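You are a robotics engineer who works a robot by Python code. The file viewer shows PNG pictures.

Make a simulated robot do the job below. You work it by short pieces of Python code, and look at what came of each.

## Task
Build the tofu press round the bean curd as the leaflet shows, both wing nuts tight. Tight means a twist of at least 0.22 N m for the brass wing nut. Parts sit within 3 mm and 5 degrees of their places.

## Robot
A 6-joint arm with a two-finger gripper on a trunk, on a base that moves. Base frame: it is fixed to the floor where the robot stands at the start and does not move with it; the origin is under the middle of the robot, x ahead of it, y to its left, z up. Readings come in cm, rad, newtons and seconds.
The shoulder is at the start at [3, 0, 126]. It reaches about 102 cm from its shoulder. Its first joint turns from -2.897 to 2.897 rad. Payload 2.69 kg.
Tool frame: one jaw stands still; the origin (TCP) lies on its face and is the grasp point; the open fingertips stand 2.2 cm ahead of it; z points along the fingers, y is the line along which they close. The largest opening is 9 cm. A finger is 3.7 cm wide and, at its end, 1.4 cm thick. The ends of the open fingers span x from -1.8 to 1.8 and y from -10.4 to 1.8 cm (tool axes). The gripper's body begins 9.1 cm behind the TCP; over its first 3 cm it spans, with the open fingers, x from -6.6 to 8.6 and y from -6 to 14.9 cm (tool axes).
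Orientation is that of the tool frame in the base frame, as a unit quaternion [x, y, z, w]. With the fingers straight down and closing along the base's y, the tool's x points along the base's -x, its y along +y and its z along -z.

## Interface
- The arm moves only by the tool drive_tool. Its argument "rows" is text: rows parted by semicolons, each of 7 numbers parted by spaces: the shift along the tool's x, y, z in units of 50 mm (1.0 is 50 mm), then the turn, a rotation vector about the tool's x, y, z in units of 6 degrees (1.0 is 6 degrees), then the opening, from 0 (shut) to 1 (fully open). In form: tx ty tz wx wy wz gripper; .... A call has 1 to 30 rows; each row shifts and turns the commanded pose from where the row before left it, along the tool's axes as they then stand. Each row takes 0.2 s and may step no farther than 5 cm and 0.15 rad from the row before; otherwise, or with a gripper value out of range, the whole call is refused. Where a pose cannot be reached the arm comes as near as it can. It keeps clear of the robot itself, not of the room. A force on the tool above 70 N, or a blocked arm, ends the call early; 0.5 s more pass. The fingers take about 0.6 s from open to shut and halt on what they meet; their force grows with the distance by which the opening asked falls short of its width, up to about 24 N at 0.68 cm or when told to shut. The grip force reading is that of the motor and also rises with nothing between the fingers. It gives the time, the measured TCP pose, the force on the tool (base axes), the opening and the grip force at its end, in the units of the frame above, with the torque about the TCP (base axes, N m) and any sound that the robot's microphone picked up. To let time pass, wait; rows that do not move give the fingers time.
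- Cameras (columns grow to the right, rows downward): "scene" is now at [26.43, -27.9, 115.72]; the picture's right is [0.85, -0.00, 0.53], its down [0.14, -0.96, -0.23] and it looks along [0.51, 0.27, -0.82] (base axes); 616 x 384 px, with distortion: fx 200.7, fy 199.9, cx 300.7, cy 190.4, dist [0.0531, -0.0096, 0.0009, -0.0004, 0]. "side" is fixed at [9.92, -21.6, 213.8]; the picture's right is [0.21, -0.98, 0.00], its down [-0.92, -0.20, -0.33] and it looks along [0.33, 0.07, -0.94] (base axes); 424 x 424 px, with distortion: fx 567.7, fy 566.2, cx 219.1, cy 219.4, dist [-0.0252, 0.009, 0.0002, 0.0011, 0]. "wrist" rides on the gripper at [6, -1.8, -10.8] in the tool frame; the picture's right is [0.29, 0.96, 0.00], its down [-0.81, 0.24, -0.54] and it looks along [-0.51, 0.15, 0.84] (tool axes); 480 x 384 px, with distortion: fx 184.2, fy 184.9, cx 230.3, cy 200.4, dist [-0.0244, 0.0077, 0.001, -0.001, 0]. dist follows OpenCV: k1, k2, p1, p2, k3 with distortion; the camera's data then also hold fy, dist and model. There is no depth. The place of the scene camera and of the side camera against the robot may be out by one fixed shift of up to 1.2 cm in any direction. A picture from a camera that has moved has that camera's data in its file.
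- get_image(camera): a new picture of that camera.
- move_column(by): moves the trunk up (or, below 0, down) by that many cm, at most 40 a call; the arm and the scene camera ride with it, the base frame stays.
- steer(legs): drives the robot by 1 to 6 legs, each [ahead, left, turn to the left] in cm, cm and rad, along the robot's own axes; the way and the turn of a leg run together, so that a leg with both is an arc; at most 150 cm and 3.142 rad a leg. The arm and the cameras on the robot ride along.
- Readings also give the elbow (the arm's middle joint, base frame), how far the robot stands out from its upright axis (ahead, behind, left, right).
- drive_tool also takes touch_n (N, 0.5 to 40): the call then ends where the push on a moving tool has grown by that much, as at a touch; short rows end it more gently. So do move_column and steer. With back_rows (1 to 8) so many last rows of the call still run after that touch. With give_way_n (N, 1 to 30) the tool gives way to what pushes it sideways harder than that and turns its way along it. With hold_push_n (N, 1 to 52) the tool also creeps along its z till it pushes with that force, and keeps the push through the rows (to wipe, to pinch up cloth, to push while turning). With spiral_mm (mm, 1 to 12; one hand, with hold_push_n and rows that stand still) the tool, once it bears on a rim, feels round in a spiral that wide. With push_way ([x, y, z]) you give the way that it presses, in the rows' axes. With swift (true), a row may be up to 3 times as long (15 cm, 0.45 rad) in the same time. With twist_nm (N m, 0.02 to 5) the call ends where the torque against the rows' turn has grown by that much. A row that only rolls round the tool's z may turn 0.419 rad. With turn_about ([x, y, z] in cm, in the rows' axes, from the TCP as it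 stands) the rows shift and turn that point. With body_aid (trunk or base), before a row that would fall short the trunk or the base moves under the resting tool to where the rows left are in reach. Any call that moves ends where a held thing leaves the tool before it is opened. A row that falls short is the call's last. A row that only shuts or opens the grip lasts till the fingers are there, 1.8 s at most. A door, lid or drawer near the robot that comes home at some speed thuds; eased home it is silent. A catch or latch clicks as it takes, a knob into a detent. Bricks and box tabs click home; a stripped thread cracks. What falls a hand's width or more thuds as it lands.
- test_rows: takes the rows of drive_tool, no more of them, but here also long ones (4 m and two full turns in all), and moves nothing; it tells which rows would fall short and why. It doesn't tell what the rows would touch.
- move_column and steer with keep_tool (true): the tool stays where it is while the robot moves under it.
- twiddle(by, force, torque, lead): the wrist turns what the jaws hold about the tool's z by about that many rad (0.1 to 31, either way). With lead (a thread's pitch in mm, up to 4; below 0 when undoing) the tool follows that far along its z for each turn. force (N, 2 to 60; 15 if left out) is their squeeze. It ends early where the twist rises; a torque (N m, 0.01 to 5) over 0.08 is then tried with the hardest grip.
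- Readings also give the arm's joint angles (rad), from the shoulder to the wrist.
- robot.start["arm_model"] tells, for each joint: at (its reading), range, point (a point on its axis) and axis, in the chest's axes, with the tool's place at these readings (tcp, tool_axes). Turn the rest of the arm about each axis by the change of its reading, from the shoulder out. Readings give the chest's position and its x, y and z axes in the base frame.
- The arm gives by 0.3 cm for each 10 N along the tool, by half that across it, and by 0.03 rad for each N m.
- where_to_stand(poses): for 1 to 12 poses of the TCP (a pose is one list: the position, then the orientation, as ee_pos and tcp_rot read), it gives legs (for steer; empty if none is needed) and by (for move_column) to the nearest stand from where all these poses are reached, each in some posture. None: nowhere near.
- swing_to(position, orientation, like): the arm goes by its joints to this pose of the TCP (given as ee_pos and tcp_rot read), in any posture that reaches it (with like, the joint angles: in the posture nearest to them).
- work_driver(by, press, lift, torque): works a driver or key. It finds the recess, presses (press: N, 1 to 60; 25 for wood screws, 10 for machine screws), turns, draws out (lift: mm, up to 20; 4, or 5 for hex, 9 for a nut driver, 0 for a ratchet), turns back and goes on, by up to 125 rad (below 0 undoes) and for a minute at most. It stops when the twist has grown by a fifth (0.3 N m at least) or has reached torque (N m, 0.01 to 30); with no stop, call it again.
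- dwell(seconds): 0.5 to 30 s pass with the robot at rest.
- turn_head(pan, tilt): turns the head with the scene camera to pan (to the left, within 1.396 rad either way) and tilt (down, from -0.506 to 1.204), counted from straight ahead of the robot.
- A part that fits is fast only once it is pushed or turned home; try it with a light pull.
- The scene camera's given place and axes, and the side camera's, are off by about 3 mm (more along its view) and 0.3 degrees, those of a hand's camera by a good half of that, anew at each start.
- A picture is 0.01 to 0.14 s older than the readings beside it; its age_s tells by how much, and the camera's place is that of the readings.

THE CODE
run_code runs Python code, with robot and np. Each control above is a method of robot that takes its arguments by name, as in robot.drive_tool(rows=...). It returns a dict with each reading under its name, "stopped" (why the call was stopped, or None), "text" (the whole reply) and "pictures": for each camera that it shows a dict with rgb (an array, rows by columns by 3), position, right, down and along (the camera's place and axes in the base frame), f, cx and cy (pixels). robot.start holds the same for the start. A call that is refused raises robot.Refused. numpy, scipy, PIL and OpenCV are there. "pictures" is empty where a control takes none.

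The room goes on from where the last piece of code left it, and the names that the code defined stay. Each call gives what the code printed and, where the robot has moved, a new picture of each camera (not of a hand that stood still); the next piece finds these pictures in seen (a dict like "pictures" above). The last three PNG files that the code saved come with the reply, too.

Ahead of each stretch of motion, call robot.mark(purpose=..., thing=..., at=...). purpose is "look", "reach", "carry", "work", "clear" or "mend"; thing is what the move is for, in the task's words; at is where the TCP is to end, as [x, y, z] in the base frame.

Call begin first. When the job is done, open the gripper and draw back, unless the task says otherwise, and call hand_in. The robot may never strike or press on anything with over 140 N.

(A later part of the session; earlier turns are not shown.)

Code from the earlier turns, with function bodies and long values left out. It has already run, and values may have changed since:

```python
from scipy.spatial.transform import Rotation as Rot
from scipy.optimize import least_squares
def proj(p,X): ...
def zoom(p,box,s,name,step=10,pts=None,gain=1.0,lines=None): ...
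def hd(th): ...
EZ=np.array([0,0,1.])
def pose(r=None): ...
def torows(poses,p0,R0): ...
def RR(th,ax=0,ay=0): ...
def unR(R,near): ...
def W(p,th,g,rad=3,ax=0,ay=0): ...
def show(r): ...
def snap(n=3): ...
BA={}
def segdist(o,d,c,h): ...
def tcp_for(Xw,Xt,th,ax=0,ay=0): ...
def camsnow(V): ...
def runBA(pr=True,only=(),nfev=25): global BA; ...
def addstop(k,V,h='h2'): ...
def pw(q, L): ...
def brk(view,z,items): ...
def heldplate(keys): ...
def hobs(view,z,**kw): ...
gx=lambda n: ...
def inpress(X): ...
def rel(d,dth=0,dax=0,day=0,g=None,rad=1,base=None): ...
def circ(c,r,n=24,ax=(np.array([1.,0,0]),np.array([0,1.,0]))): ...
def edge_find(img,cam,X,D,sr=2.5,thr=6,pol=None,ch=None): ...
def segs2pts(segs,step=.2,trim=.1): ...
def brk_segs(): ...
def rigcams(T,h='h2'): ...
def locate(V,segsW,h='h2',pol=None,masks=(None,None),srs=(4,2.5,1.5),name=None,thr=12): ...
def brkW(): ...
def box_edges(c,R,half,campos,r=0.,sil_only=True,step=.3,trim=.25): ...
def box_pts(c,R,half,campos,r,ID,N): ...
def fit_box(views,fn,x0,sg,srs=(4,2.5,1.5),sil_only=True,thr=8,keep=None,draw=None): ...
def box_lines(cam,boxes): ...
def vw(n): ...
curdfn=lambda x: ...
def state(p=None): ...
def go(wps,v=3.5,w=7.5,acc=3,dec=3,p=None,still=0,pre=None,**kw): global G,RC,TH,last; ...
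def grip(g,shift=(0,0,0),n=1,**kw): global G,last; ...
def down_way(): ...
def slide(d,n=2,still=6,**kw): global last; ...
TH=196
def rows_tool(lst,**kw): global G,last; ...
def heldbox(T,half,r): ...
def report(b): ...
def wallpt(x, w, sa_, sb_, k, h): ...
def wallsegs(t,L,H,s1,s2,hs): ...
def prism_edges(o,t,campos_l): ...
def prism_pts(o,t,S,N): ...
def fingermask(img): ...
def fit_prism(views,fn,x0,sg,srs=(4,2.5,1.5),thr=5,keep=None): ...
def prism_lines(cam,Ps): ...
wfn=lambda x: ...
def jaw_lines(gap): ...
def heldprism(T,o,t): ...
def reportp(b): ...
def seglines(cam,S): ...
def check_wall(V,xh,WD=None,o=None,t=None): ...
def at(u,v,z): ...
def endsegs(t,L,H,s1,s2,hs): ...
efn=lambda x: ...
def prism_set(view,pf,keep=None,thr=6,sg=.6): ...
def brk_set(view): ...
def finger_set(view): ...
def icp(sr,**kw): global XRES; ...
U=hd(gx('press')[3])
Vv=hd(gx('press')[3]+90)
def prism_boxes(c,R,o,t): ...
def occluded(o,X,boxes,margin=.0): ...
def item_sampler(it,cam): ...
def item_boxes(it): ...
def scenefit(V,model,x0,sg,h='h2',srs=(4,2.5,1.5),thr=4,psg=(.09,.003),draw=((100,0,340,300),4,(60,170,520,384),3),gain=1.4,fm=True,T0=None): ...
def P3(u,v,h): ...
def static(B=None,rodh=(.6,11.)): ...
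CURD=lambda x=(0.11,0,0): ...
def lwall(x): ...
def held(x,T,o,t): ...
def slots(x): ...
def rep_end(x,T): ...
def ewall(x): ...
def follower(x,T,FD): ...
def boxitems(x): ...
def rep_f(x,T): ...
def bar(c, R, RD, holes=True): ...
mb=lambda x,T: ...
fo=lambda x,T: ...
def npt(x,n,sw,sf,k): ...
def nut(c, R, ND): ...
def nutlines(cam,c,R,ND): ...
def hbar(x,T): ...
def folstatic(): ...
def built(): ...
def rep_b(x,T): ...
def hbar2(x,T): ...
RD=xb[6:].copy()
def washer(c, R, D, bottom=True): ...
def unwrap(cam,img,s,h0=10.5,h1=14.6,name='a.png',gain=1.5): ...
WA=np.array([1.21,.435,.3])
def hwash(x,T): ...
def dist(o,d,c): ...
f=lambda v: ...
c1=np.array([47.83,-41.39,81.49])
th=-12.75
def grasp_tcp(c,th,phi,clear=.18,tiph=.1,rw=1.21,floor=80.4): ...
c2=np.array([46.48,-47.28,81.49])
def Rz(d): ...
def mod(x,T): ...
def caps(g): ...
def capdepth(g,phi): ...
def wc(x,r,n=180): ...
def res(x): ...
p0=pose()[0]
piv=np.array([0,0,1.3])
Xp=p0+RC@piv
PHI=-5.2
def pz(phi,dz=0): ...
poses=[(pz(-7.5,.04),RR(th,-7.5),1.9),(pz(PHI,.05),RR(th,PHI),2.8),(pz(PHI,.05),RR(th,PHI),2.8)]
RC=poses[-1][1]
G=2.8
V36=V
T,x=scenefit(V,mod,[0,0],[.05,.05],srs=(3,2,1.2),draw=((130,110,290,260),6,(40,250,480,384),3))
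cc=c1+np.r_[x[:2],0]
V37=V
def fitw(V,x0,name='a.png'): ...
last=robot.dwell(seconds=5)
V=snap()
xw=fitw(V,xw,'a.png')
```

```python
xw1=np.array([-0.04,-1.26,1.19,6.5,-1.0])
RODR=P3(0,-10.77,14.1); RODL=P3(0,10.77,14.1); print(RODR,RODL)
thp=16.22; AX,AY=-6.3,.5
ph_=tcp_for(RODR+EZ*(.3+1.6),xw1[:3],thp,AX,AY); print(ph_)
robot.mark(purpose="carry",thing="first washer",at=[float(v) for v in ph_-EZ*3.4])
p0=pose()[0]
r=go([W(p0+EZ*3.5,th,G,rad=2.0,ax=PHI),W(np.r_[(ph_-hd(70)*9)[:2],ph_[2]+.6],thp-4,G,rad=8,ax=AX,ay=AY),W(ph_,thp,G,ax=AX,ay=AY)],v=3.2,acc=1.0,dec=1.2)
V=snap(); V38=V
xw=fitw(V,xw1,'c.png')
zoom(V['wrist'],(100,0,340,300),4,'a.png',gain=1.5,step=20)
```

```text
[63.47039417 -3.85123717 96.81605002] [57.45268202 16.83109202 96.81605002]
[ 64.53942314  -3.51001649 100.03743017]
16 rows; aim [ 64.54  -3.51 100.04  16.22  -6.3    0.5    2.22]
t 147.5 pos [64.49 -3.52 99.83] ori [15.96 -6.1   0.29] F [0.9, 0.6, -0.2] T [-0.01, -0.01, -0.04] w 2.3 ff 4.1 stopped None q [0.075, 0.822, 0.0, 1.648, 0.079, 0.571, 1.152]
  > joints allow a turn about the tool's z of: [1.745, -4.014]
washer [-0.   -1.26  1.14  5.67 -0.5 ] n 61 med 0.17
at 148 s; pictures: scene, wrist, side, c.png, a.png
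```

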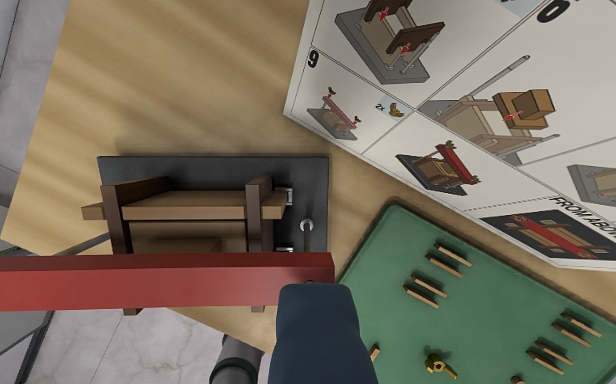

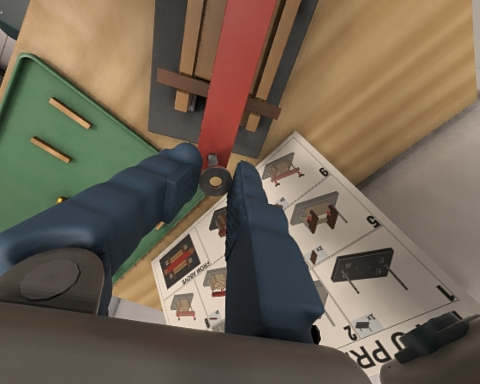

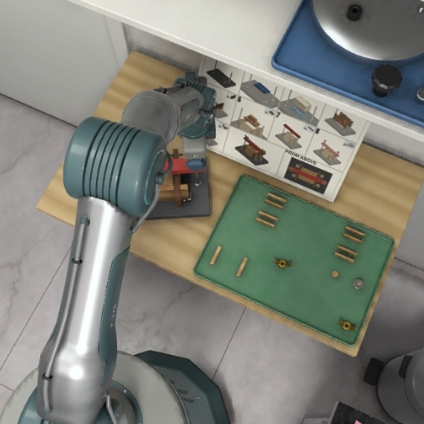

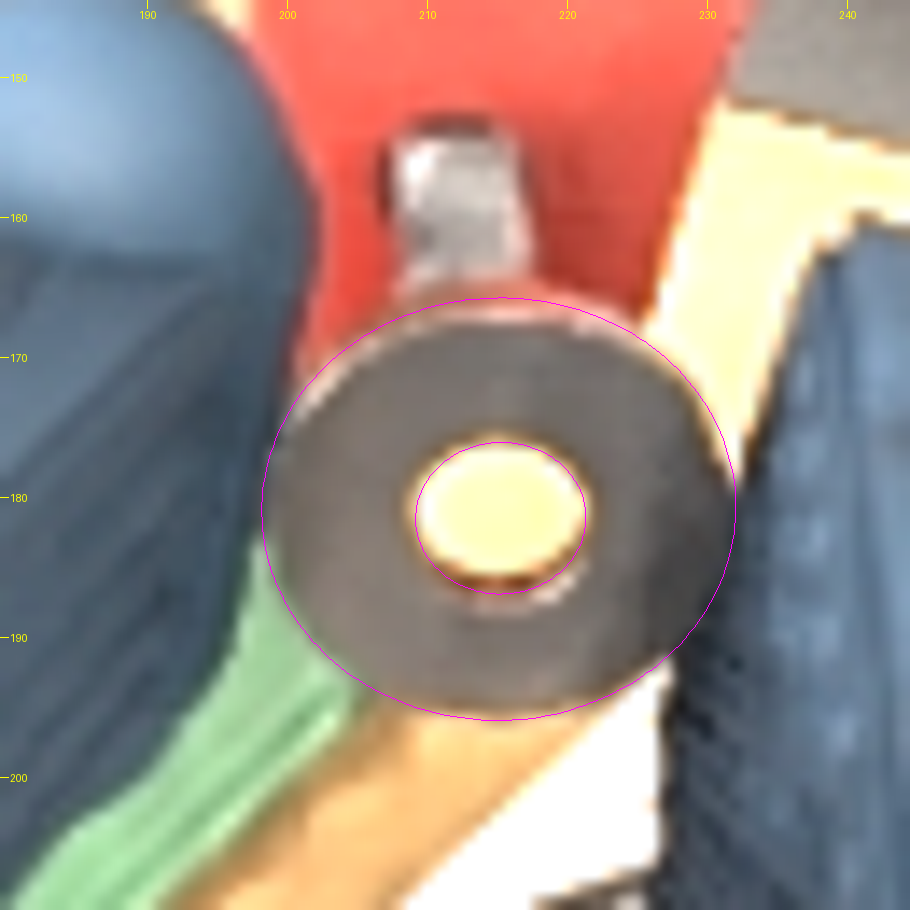

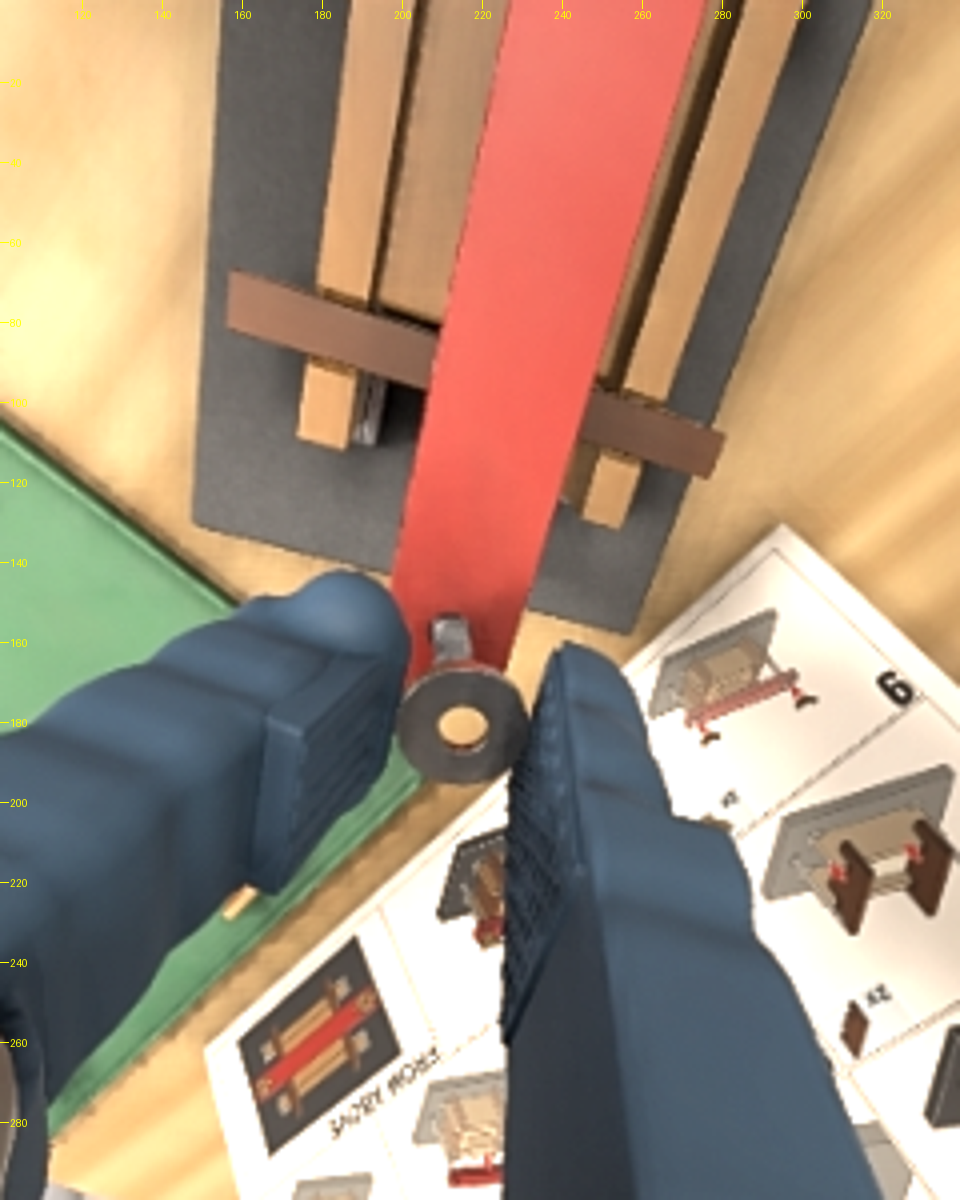

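```python
def barpose(x): # du, dv, h, yaw, pitch(about U), roll(about V)
    R=RR(16.22+x[3])
    R=Rot.from_rotvec(np.radians(x[4])*U+np.radians(x[5])*Vv).as_matrix()@R
    return P3(x[0],x[1],x[2]),R
def pmod(x,T):
    c,R=barpose(x[:6]); return built()+bar(c,R,RD)
xb=np.array([0,0,11.57,0,0,0])
T,xb_=scenefit(V,pmod,xb,[.08,.08,.15,.4,1,1],draw=((130,0,330,220),5,(0,130,400,330),3))
wt=T[0]+T[1]@xw1[:3]; print('washer top (u,v,h)',inpress(wt),'ori',unR(T[1],TH))
```

```text
pose d [ 0.215 -0.101  0.062  0.003  0.    -0.001] x [-0.05   0.013 11.568  0.024  0.056 -0.39 ] n 1331 med 0.23
washer top (u,v,h) [[  0.12430847 -10.91809836  15.85764394]] ori [15.91934416 -6.14022309  0.43138231]
at 148 s; pictures: a.png, b.png
```

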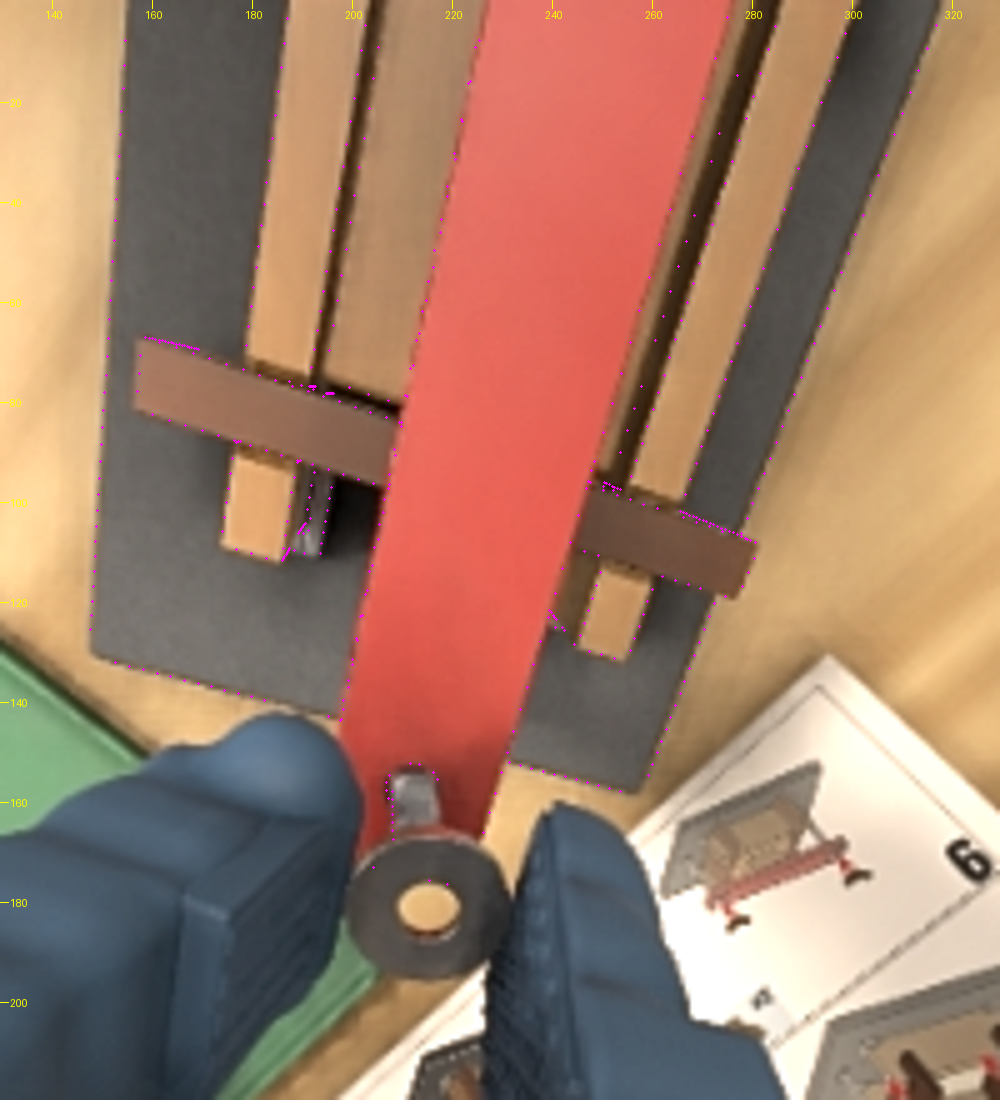

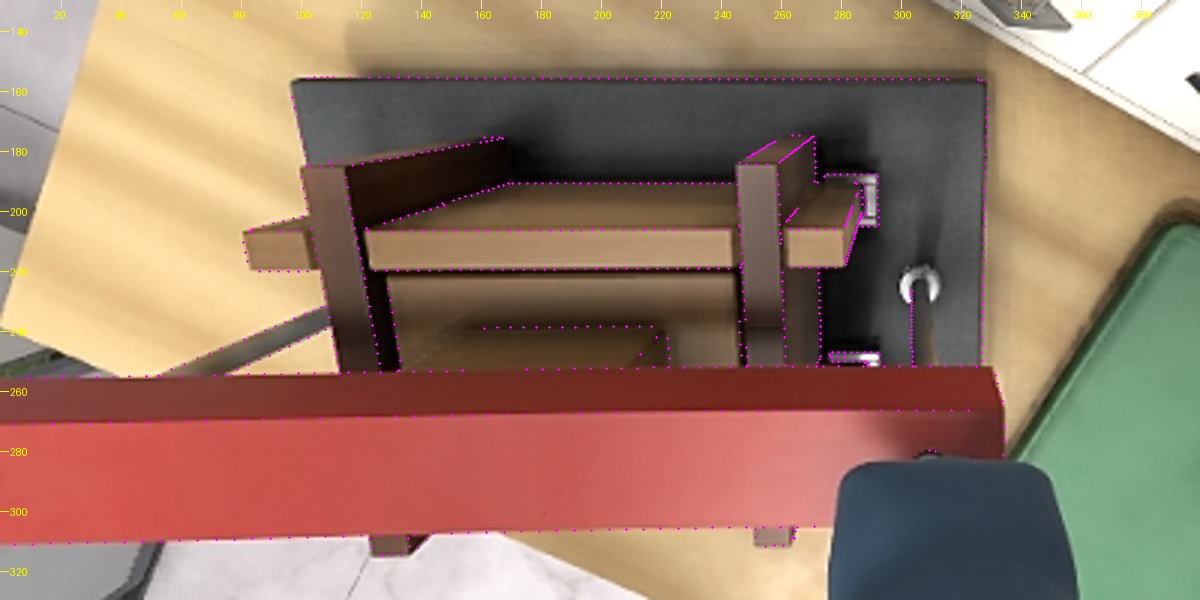

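```python
dl=P3(0,-10.77,14.6)-wt
r=go([rel(dl+EZ*.5,rad=.1),rel(dl)],v=.45,acc=1,dec=2)
V=snap(); V39=V
T,xb_=scenefit(V,pmod,xb_,[.05,.05,.1,.3,.5,.5],draw=None)
wt=T[0]+T[1]@xw1[:3]; print('washer top (u,v,h)',inpress(wt),'ori',unR(T[1],TH))
cw,cs=rigcams(T)
def rodlines(cam,v):
    return [proj(cam,circ(P3(0,v,14.1),.29,32)),proj(cam,circ(P3(0,v,11.57),.395,32))]
zoom(V['wrist'],(185,145,245,205),16,'a.png',gain=1.8,lines=rodlines(cw,-10.77)+[proj(BA['M']['wrist'],wc(xw1,.435))])
zoom(V['wrist'],(185,145,245,205),16,'b.png',gain=1.8)
```

```text
4 rows; aim [64.33 -3.41 98.57 16.22 -6.3   0.5   2.22]
t 148.6 pos [64.45 -3.46 98.62] ori [15.96 -6.1   0.29] F [0.5, 0.6, -0.2] T [-0.01, -0.01, 0.01] w 2.3 ff 4.4 stopped None q [0.075, 0.841, 0.0, 1.649, 0.082, 0.548, 1.15]
  > joints allow a turn about the tool's z of: [1.745, -4.014]
pose d [ 0.11  -0.103  0.036  0.002  0.001 -0.001] x [-0.044  0.011 11.59   0.01   0.06  -0.392] n 1261 med 0.19
washer top (u,v,h) [[ -0.00061563 -10.82242247  14.62330257]] ori [15.9147133  -6.07846564  0.43642117]
at 149 s; pictures: scene, wrist, side, a.png, b.png
```

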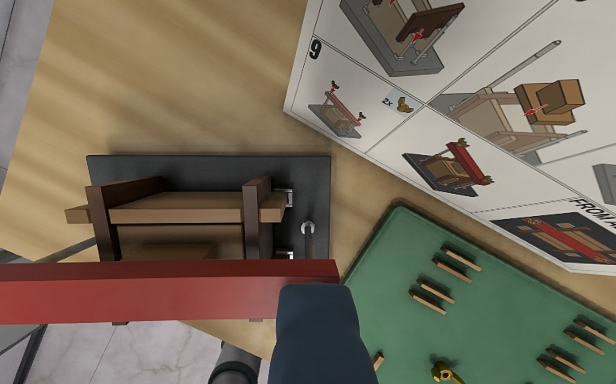

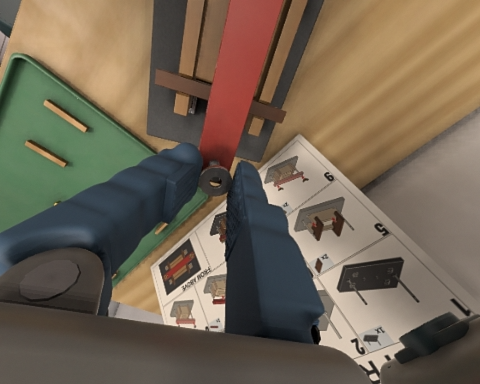

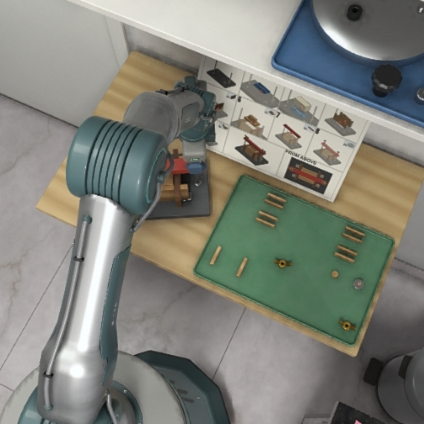

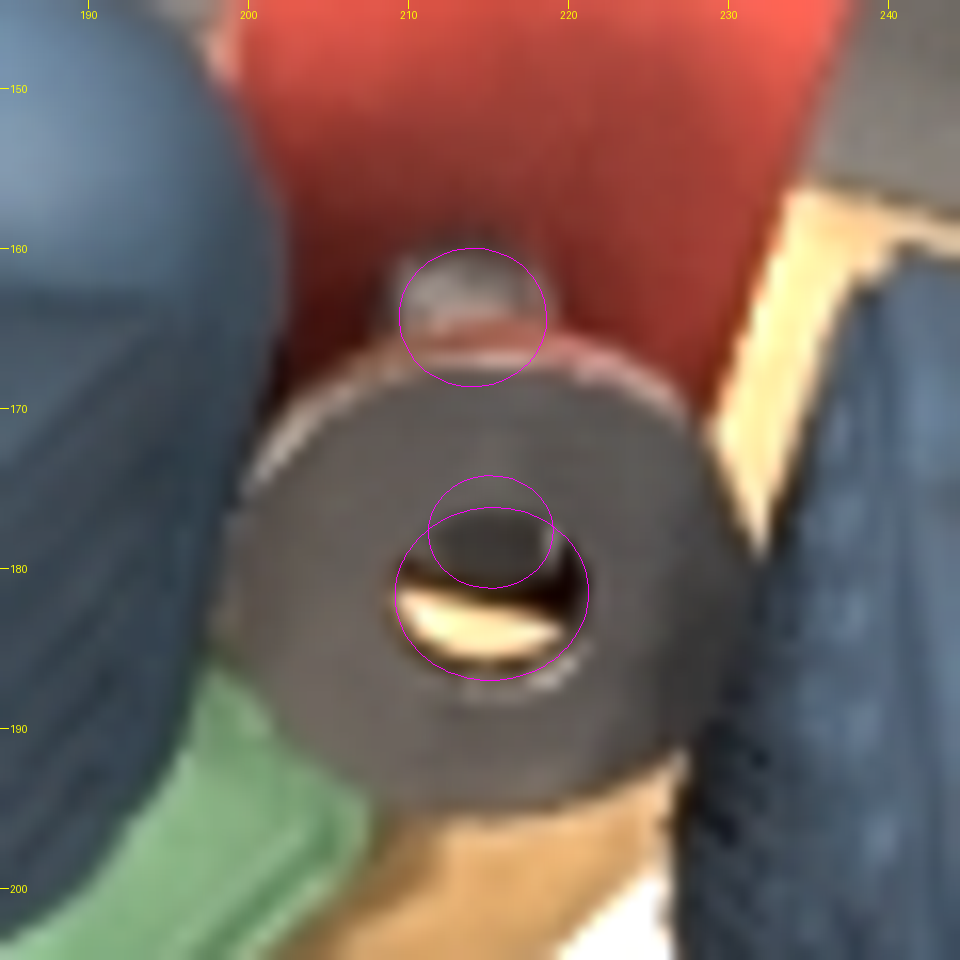

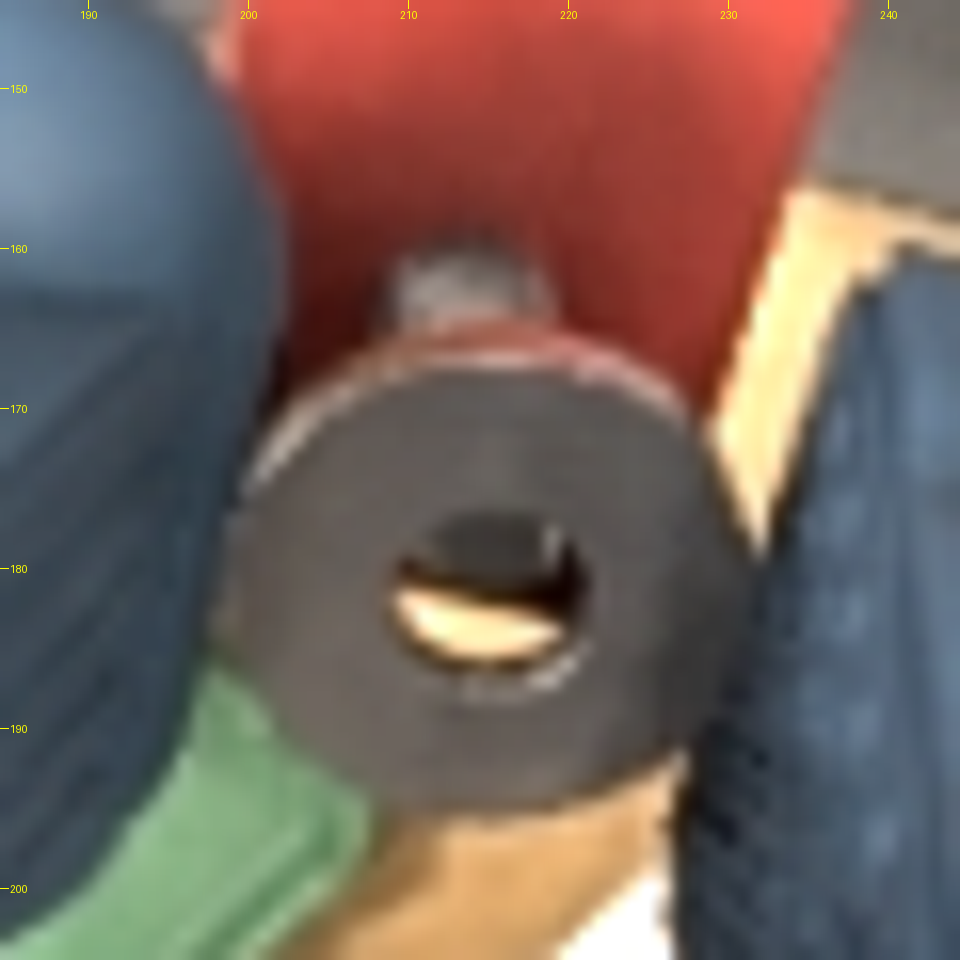

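```python
dl=P3(-0.01,-10.765,14.62)-wt; dl[2]=0
r=go([rel(dl-EZ*.12,rad=.02),rel(dl-EZ*.75)],v=.2,acc=1,dec=2,touch_n=2.5)
V=snap(); V40=V
T,xb_=scenefit(V,pmod,xb_,[.05,.05,.1,.3,.5,.5],draw=None)
wt=T[0]+T[1]@xw1[:3]; print('washer top (u,v,h)',inpress(wt),'ori',unR(T[1],TH))
cw,cs=rigcams(T)
zoom(V['wrist'],(185,145,245,205),16,'a.png',gain=1.8,lines=rodlines(cw,-10.77)+[proj(BA['M']['wrist'],wc(xw1,.435)),proj(BA['M']['wrist'],wc(xw1,1.21))])
zoom(V['wrist'],(185,145,245,205),16,'b.png',gain=1.8)
```

```text
5 rows; aim [64.42 -3.41 97.87 16.22 -6.3   0.5   2.22]
t 150.0 pos [64.39 -3.62 97.97] ori [15.96 -6.1   0.29] F [0.1, -0.7, 0.4] T [0.03, 0.02, -0.02] w 2.3 ff 3.5 stopped None q [0.075, 0.855, 0.0, 1.648, 0.084, 0.536, 1.148]
  > joints allow a turn about the tool's z of: [1.745, -4.014]
pose d [ 0.187  0.037 -0.07   0.003 -0.001 -0.001] x [-0.028  0.014 11.61  -0.075  0.16  -0.373] n 1251 med 0.21
washer top (u,v,h) [[  0.01301493 -10.84646806  13.86453656]] ori [15.91796837 -6.17703649  0.42917552]
at 150 s; pictures: scene, wrist, side, a.png, b.png
```

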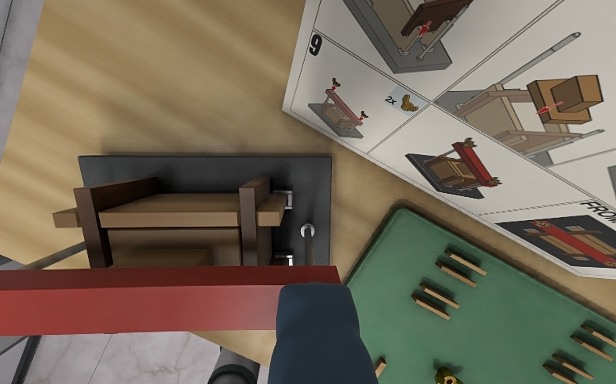

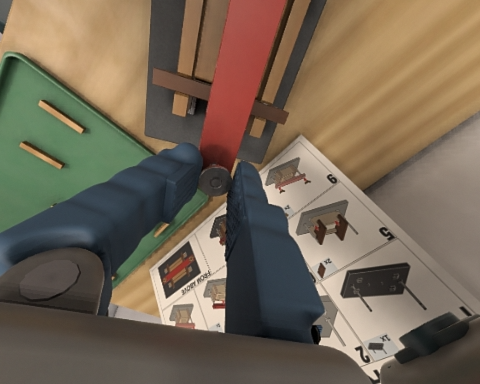

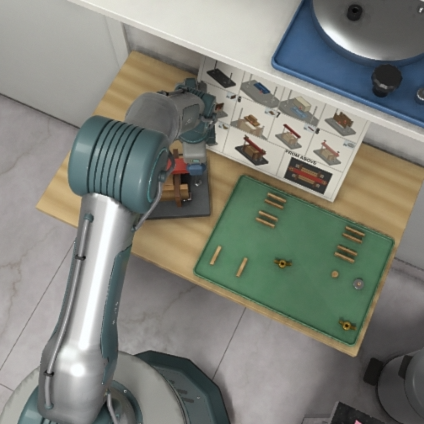

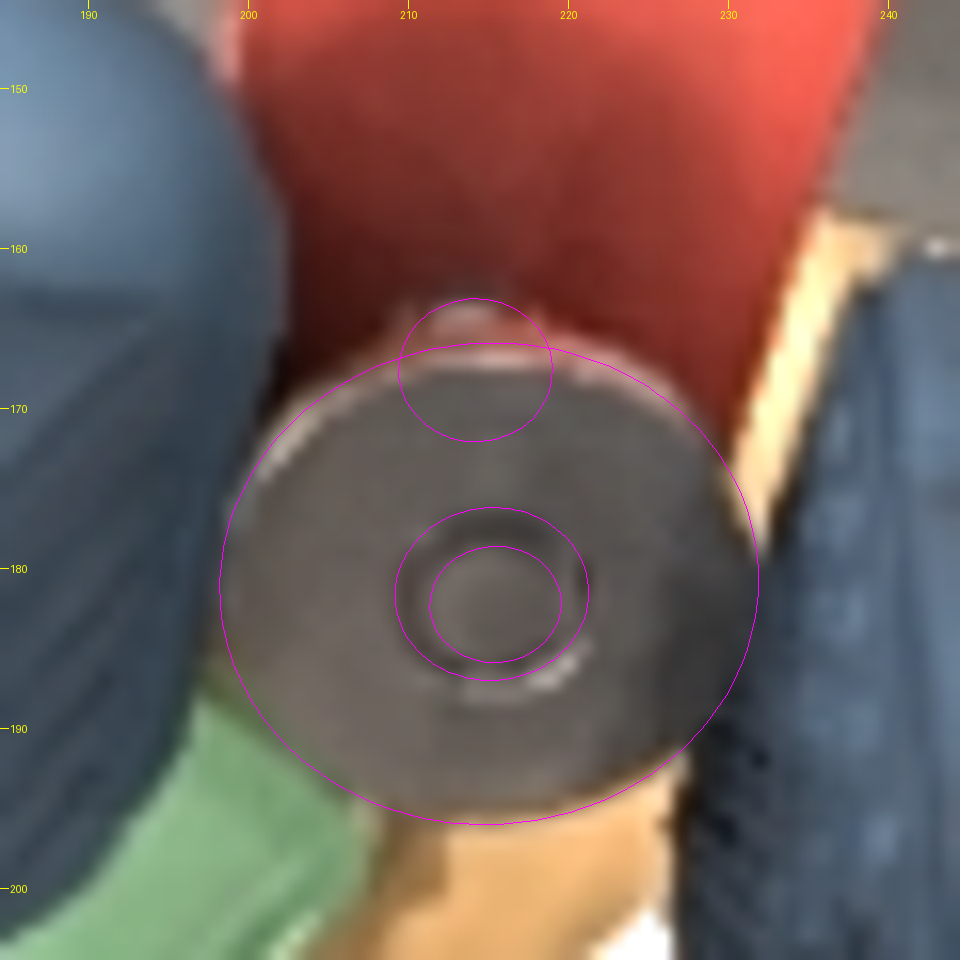

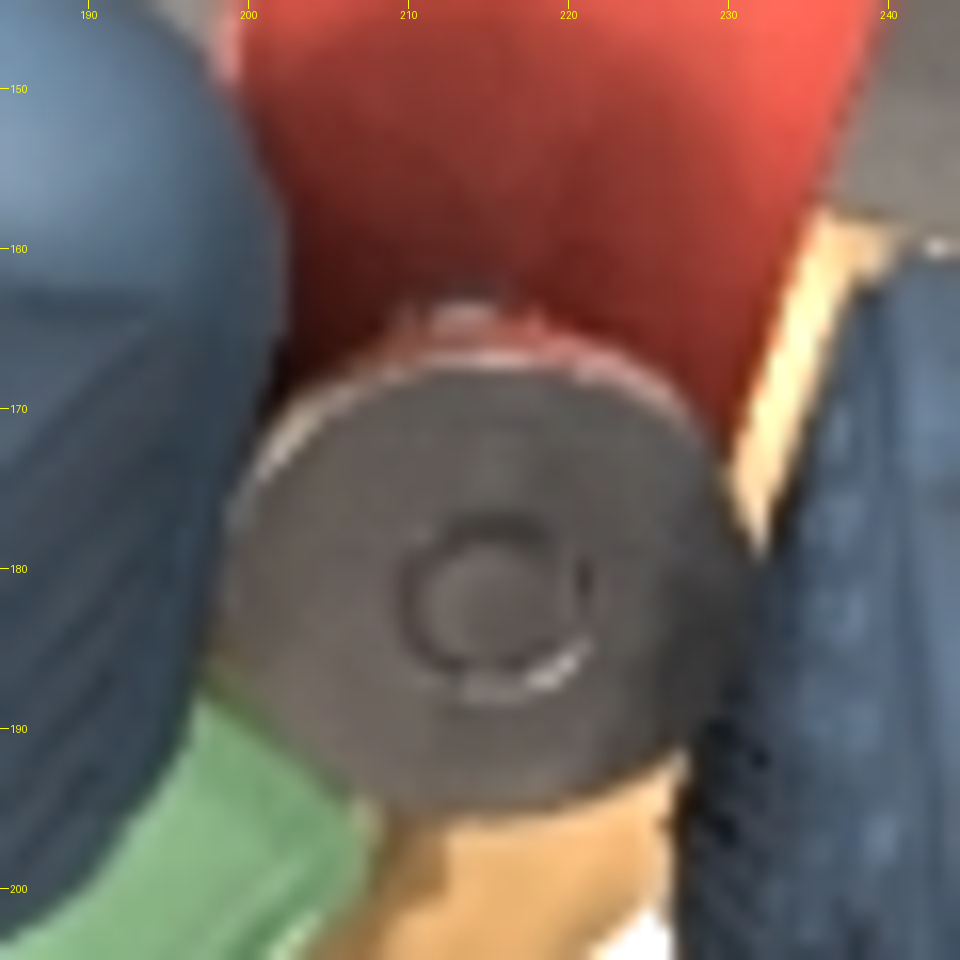

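```python
r=go([rel(-EZ*1.05+Vv*.03)],v=.35,acc=1,dec=2,touch_n=2.5)
robot.mark(purpose="clear",thing="first washer",at=[float(v) for v in pose()[0]+EZ*5])
s=RC.T@(U*.12)
r=rows_tool([(s,3.0),((0,0,0),3.0)])
V=snap(); V41=V
T,xb_=scenefit(V,pmod,xb_,[.05,.05,.1,.3,.5,.5],draw=None)
cw,cs=rigcams(T)
zoom(V['wrist'],(175,135,255,215),12,'a.png',gain=1.8,lines=rodlines(cw,-10.77)+[proj(cw,circ(P3(0,-10.77,11.9),1.21,32))])
zoom(V['wrist'],(175,135,255,215),12,'b.png',gain=1.8)
```

```text
5 rows; aim [64.38 -3.59 96.92 16.22 -6.3   0.5   2.22]
t 151.3 pos [64.33 -3.65 96.89] ori [15.96 -6.1   0.29] F [-0.2, 0.2, 0.4] T [-0.02, -0.03, 0.0] w 2.3 ff 3.8 stopped None q [0.073, 0.876, 0.0, 1.646, 0.086, 0.52, 1.145]
  > joints allow a turn about the tool's z of: [1.745, -4.014]
t 152.2 pos [64.43 -3.51 96.96] ori [15.96 -6.1   0.29] F [1.1, -0.2, 0.0] T [-0.02, 0.01, -0.05] w 3.05 ff 0.2 stopped None q [0.073, 0.878, 0.0, 1.639, 0.086, 0.524, 1.147]
  > joints allow a turn about the tool's z of: [1.745, -4.014]
pose d [ 0.252 -0.005 -0.095  0.002  0.001 -0.   ] x [-0.018  0.001 11.626 -0.158  0.197 -0.372] n 1228 med 0.2
at 152 s; pictures: scene, wrist, side, a.png, b.png
```

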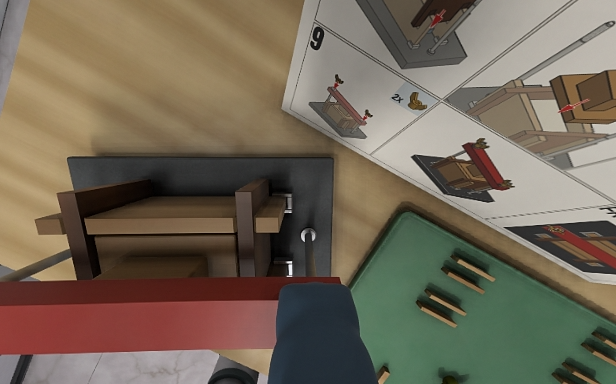

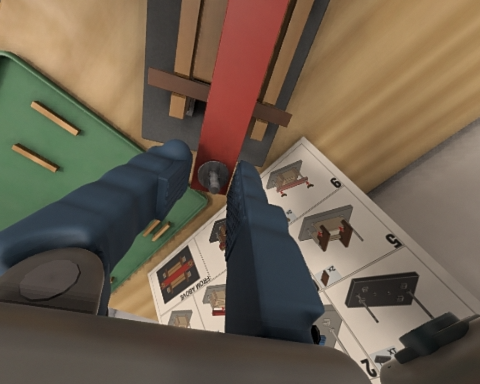

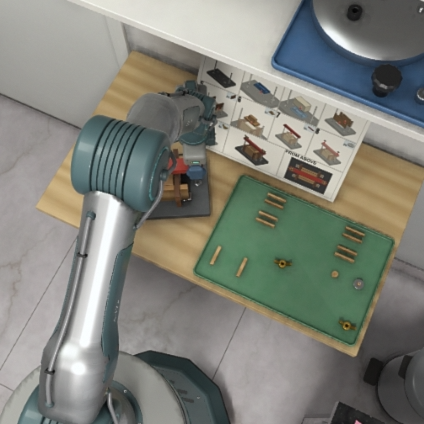

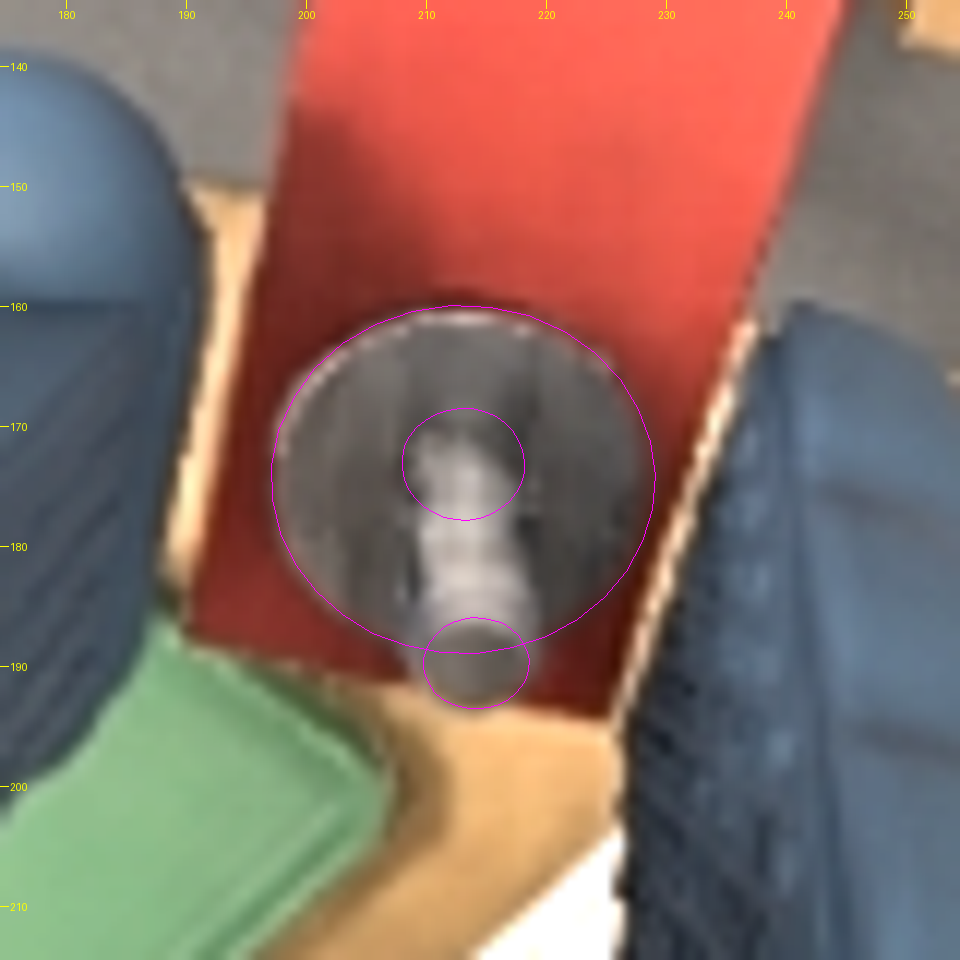

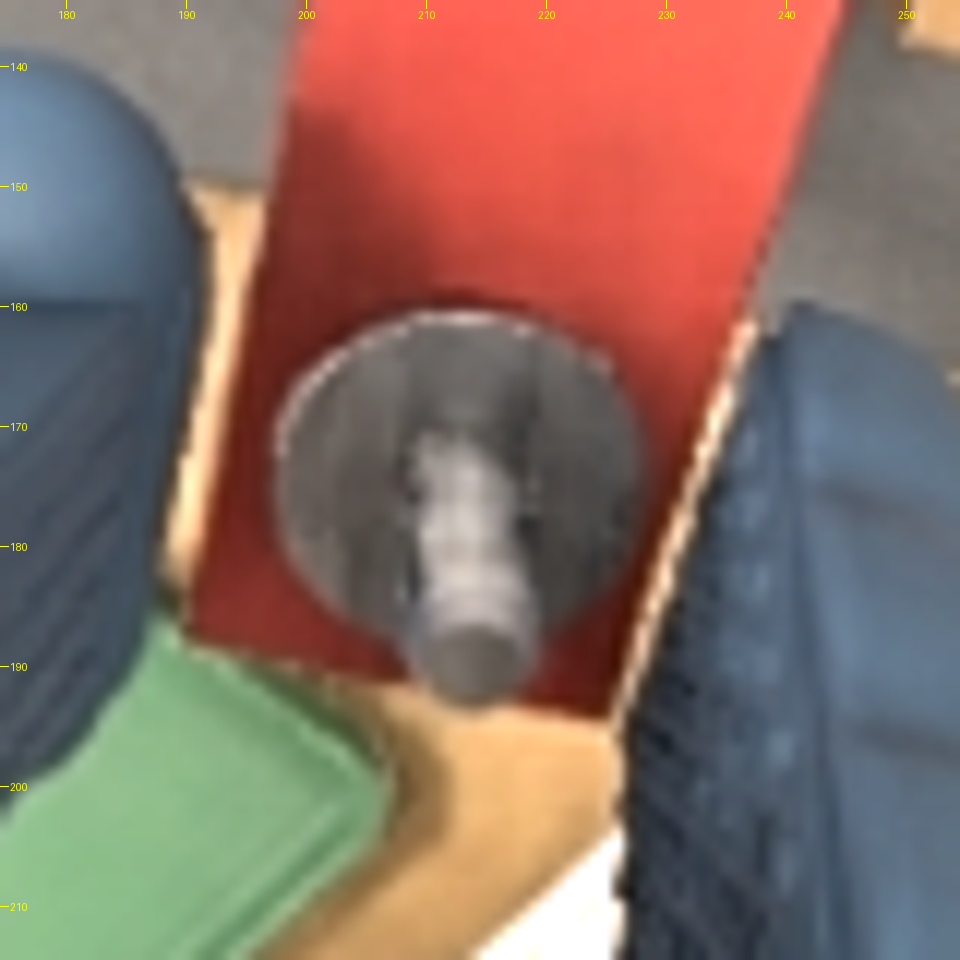

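```python
th=-12.75; PHI=-5.0
XW=np.array([-.03,-1.34,1.22])
pg=tcp_for(c2,XW,th,PHI); ph_=pg+EZ*1.6; print(pg)
robot.mark(purpose="reach",thing="second washer",at=[float(v) for v in pg])
p0=pose()[0]
r=go([W(p0+EZ*4.2,thp,3.0,rad=1.6,ax=AX,ay=AY),W(np.r_[(p0+(ph_-p0)*.22)[:2],p0[2]+3.5],thp-6,3.0,rad=5,ax=-6),W(ph_+EZ*4.5,th,3.0,rad=3.5,ax=PHI),W(ph_,th,3.0,ax=PHI)],v=4,acc=1.5,dec=1.5)
V=snap(); V42=V
def mod2(x,T): return washer(c2+np.r_[x[:2],0],np.eye(3),WA)
xt=pose()[1].T@(c2-pose()[0]); xw=fitw(V,np.r_[xt,5,0],'c.png'); print(xt)
```

```text
[ 47.68489811 -47.52188217  82.82214623]
15 rows; aim [ 47.68 -47.52  84.42 -12.75  -5.     0.     3.  ]
t 156.2 pos [ 47.81 -47.45  84.31] ori [-12.84  -4.82  -0.03] F [0.3, -0.1, -0.3] T [0.01, -0.02, -0.02] w 3.05 ff 0.0 stopped None q [0.833, 1.192, 0.0, 1.365, 0.098, 0.511, 0.878]
  > joints allow a turn about the tool's z of: [2.094, -3.84]
washer [-0.13 -1.56  2.89  5.82 -1.08] n 84 med 0.08
[-0.12845442 -1.56656012  2.69807132]
at 156 s; pictures: scene, wrist, side, c.png
```

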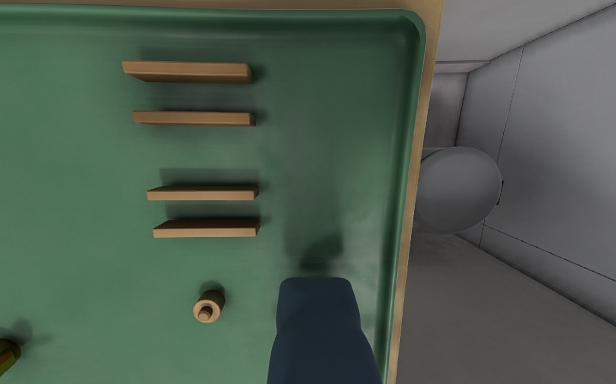

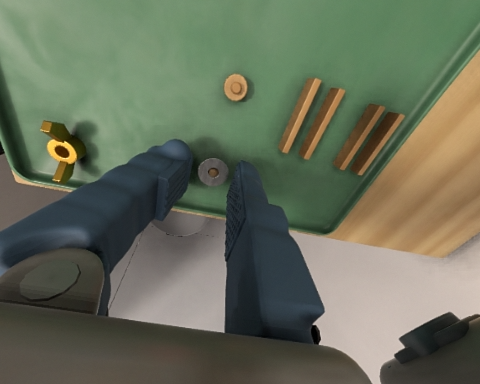

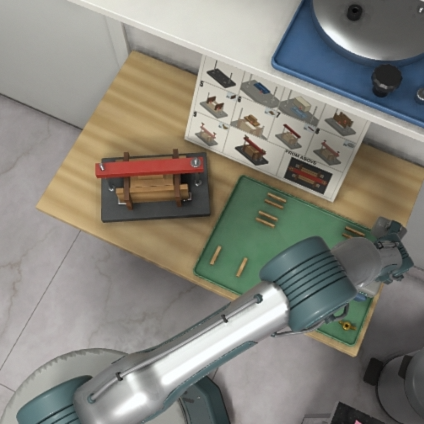

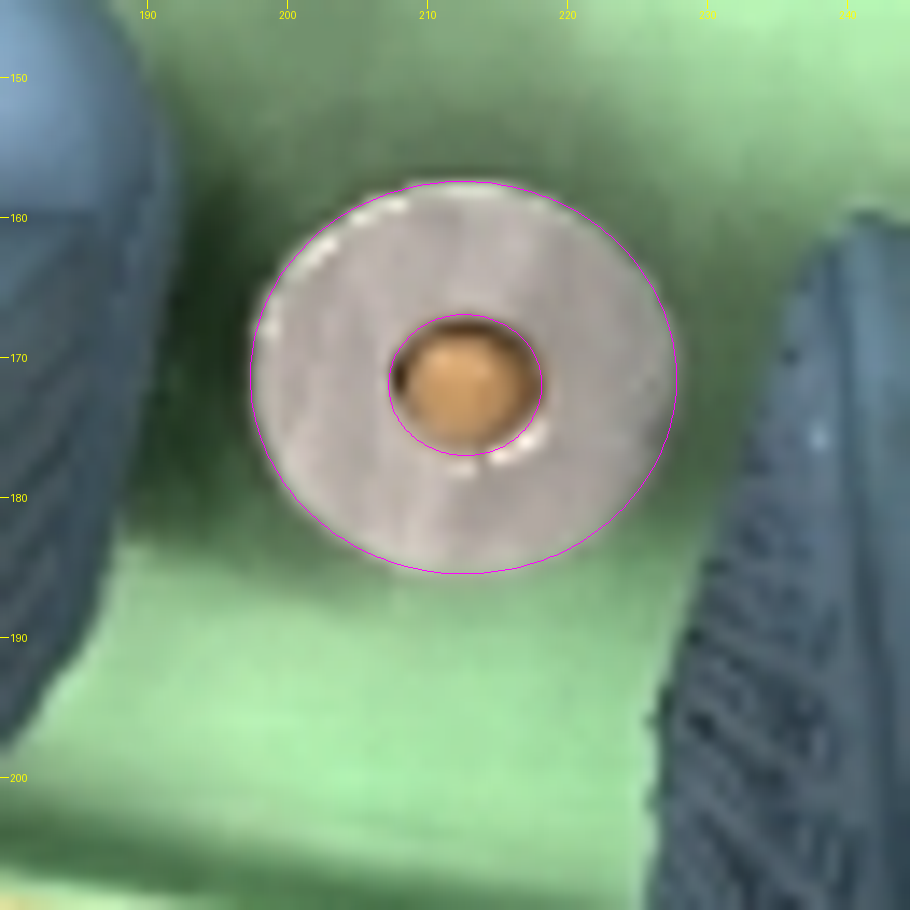

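```python
dl=RC@(xw[:3]-np.array([-.05,-1.32,1.19]))
print(dl)
r=go([rel(dl+EZ*.9,rad=.1),rel(dl)],v=.35,acc=1,dec=2,touch_n=2.5)
V=snap(); V43=V
xw=fitw(V,[-.05,-1.32,1.22,5,0],'c.png')
```

```text
[-0.10854296 -0.05756518 -1.71265083]
7 rows; aim [ 47.7  -47.51  82.6  -12.75  -5.    -0.     3.  ]
t 158.4 pos [ 47.6  -47.52  82.57] ori [-12.84  -4.82  -0.03] F [0.6, 0.5, 0.9] T [0.04, 0.02, 0.0] w 3.05 ff 0.1 stopped stopped in row 7: the force on the tool changed by as much as was asked; the commanded pose now lies on the row's line, as far along as the tool got q [0.834, 1.225, 0.0, 1.344, 0.103, 0.501, 0.871]
  > joints allow a turn about the tool's z of: [2.094, -3.84]
  > stopped in row 7: the force on the tool changed by as much as was asked; the commanded pose now lies on the row's line, as far along as the tool got
washer [-0.02 -1.3   1.25  5.11 -0.53] n 83 med 0.16
at 158 s; pictures: scene, wrist, side, c.png
```

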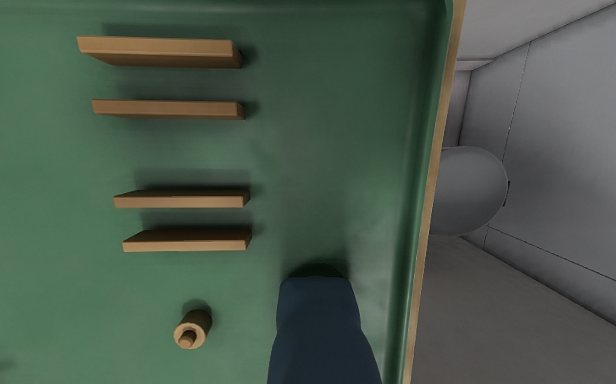

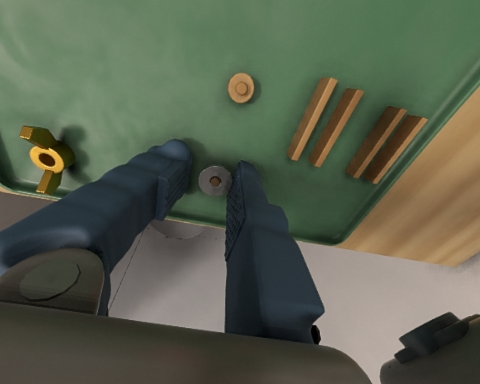

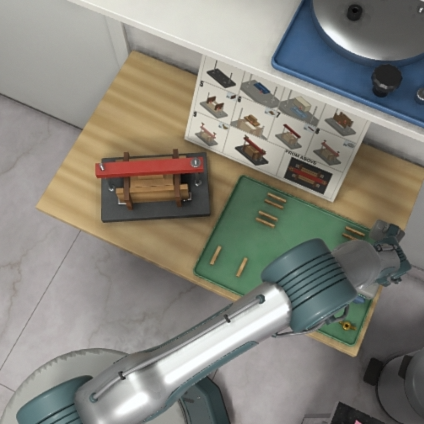

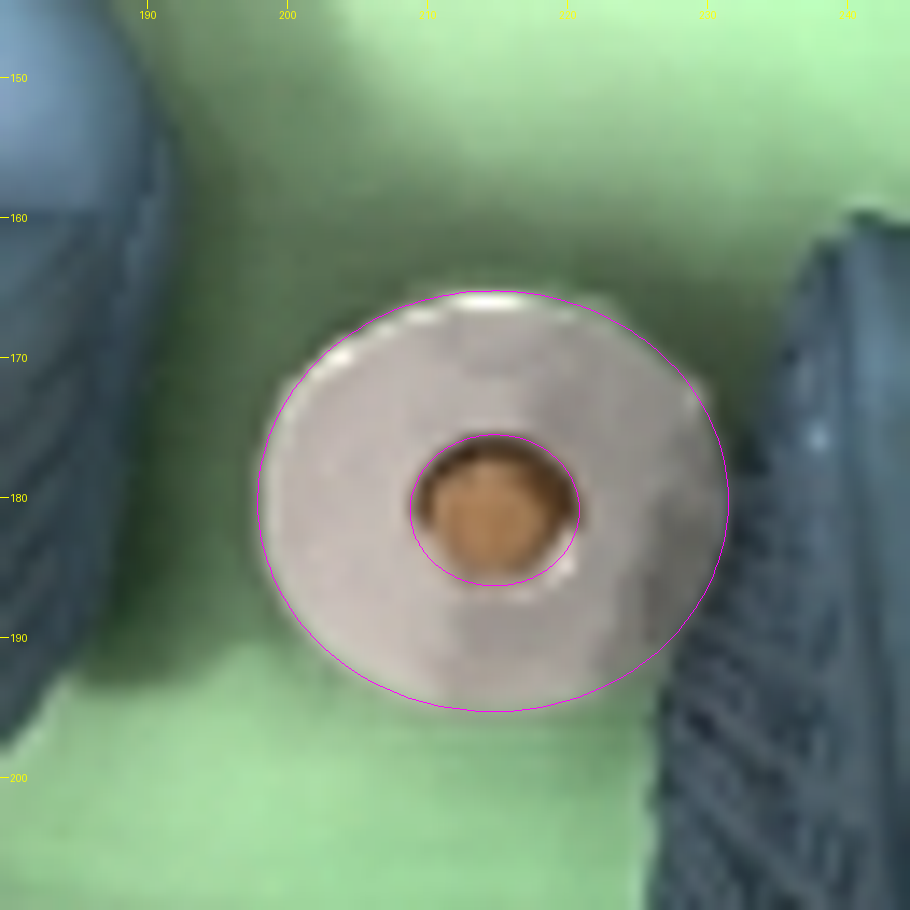

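```python
r=rows_tool([((0,0,0),2.22)])
V=snap(); V44=V
xw=fitw(V,[-.03,-1.27,1.22,6,0],'c.png')
```

```text
t 159.7 pos [ 47.65 -47.47  82.59] ori [-12.84  -4.73   0.04] F [-0.1, 0.0, 0.4] T [0.0, 0.01, 0.0] w 2.35 ff 3.0 stopped None q [0.833, 1.225, 0.0, 1.342, 0.099, 0.508, 0.874]
  > mean force: [0.13, 0.19, 0.53]
  > joints allow a turn about the tool's z of: [2.094, -3.84]
washer [-0.03 -1.27  1.24  5.17 -1.07] n 83 med 0.17
at 160 s; pictures: scene, wrist, side, c.png
```

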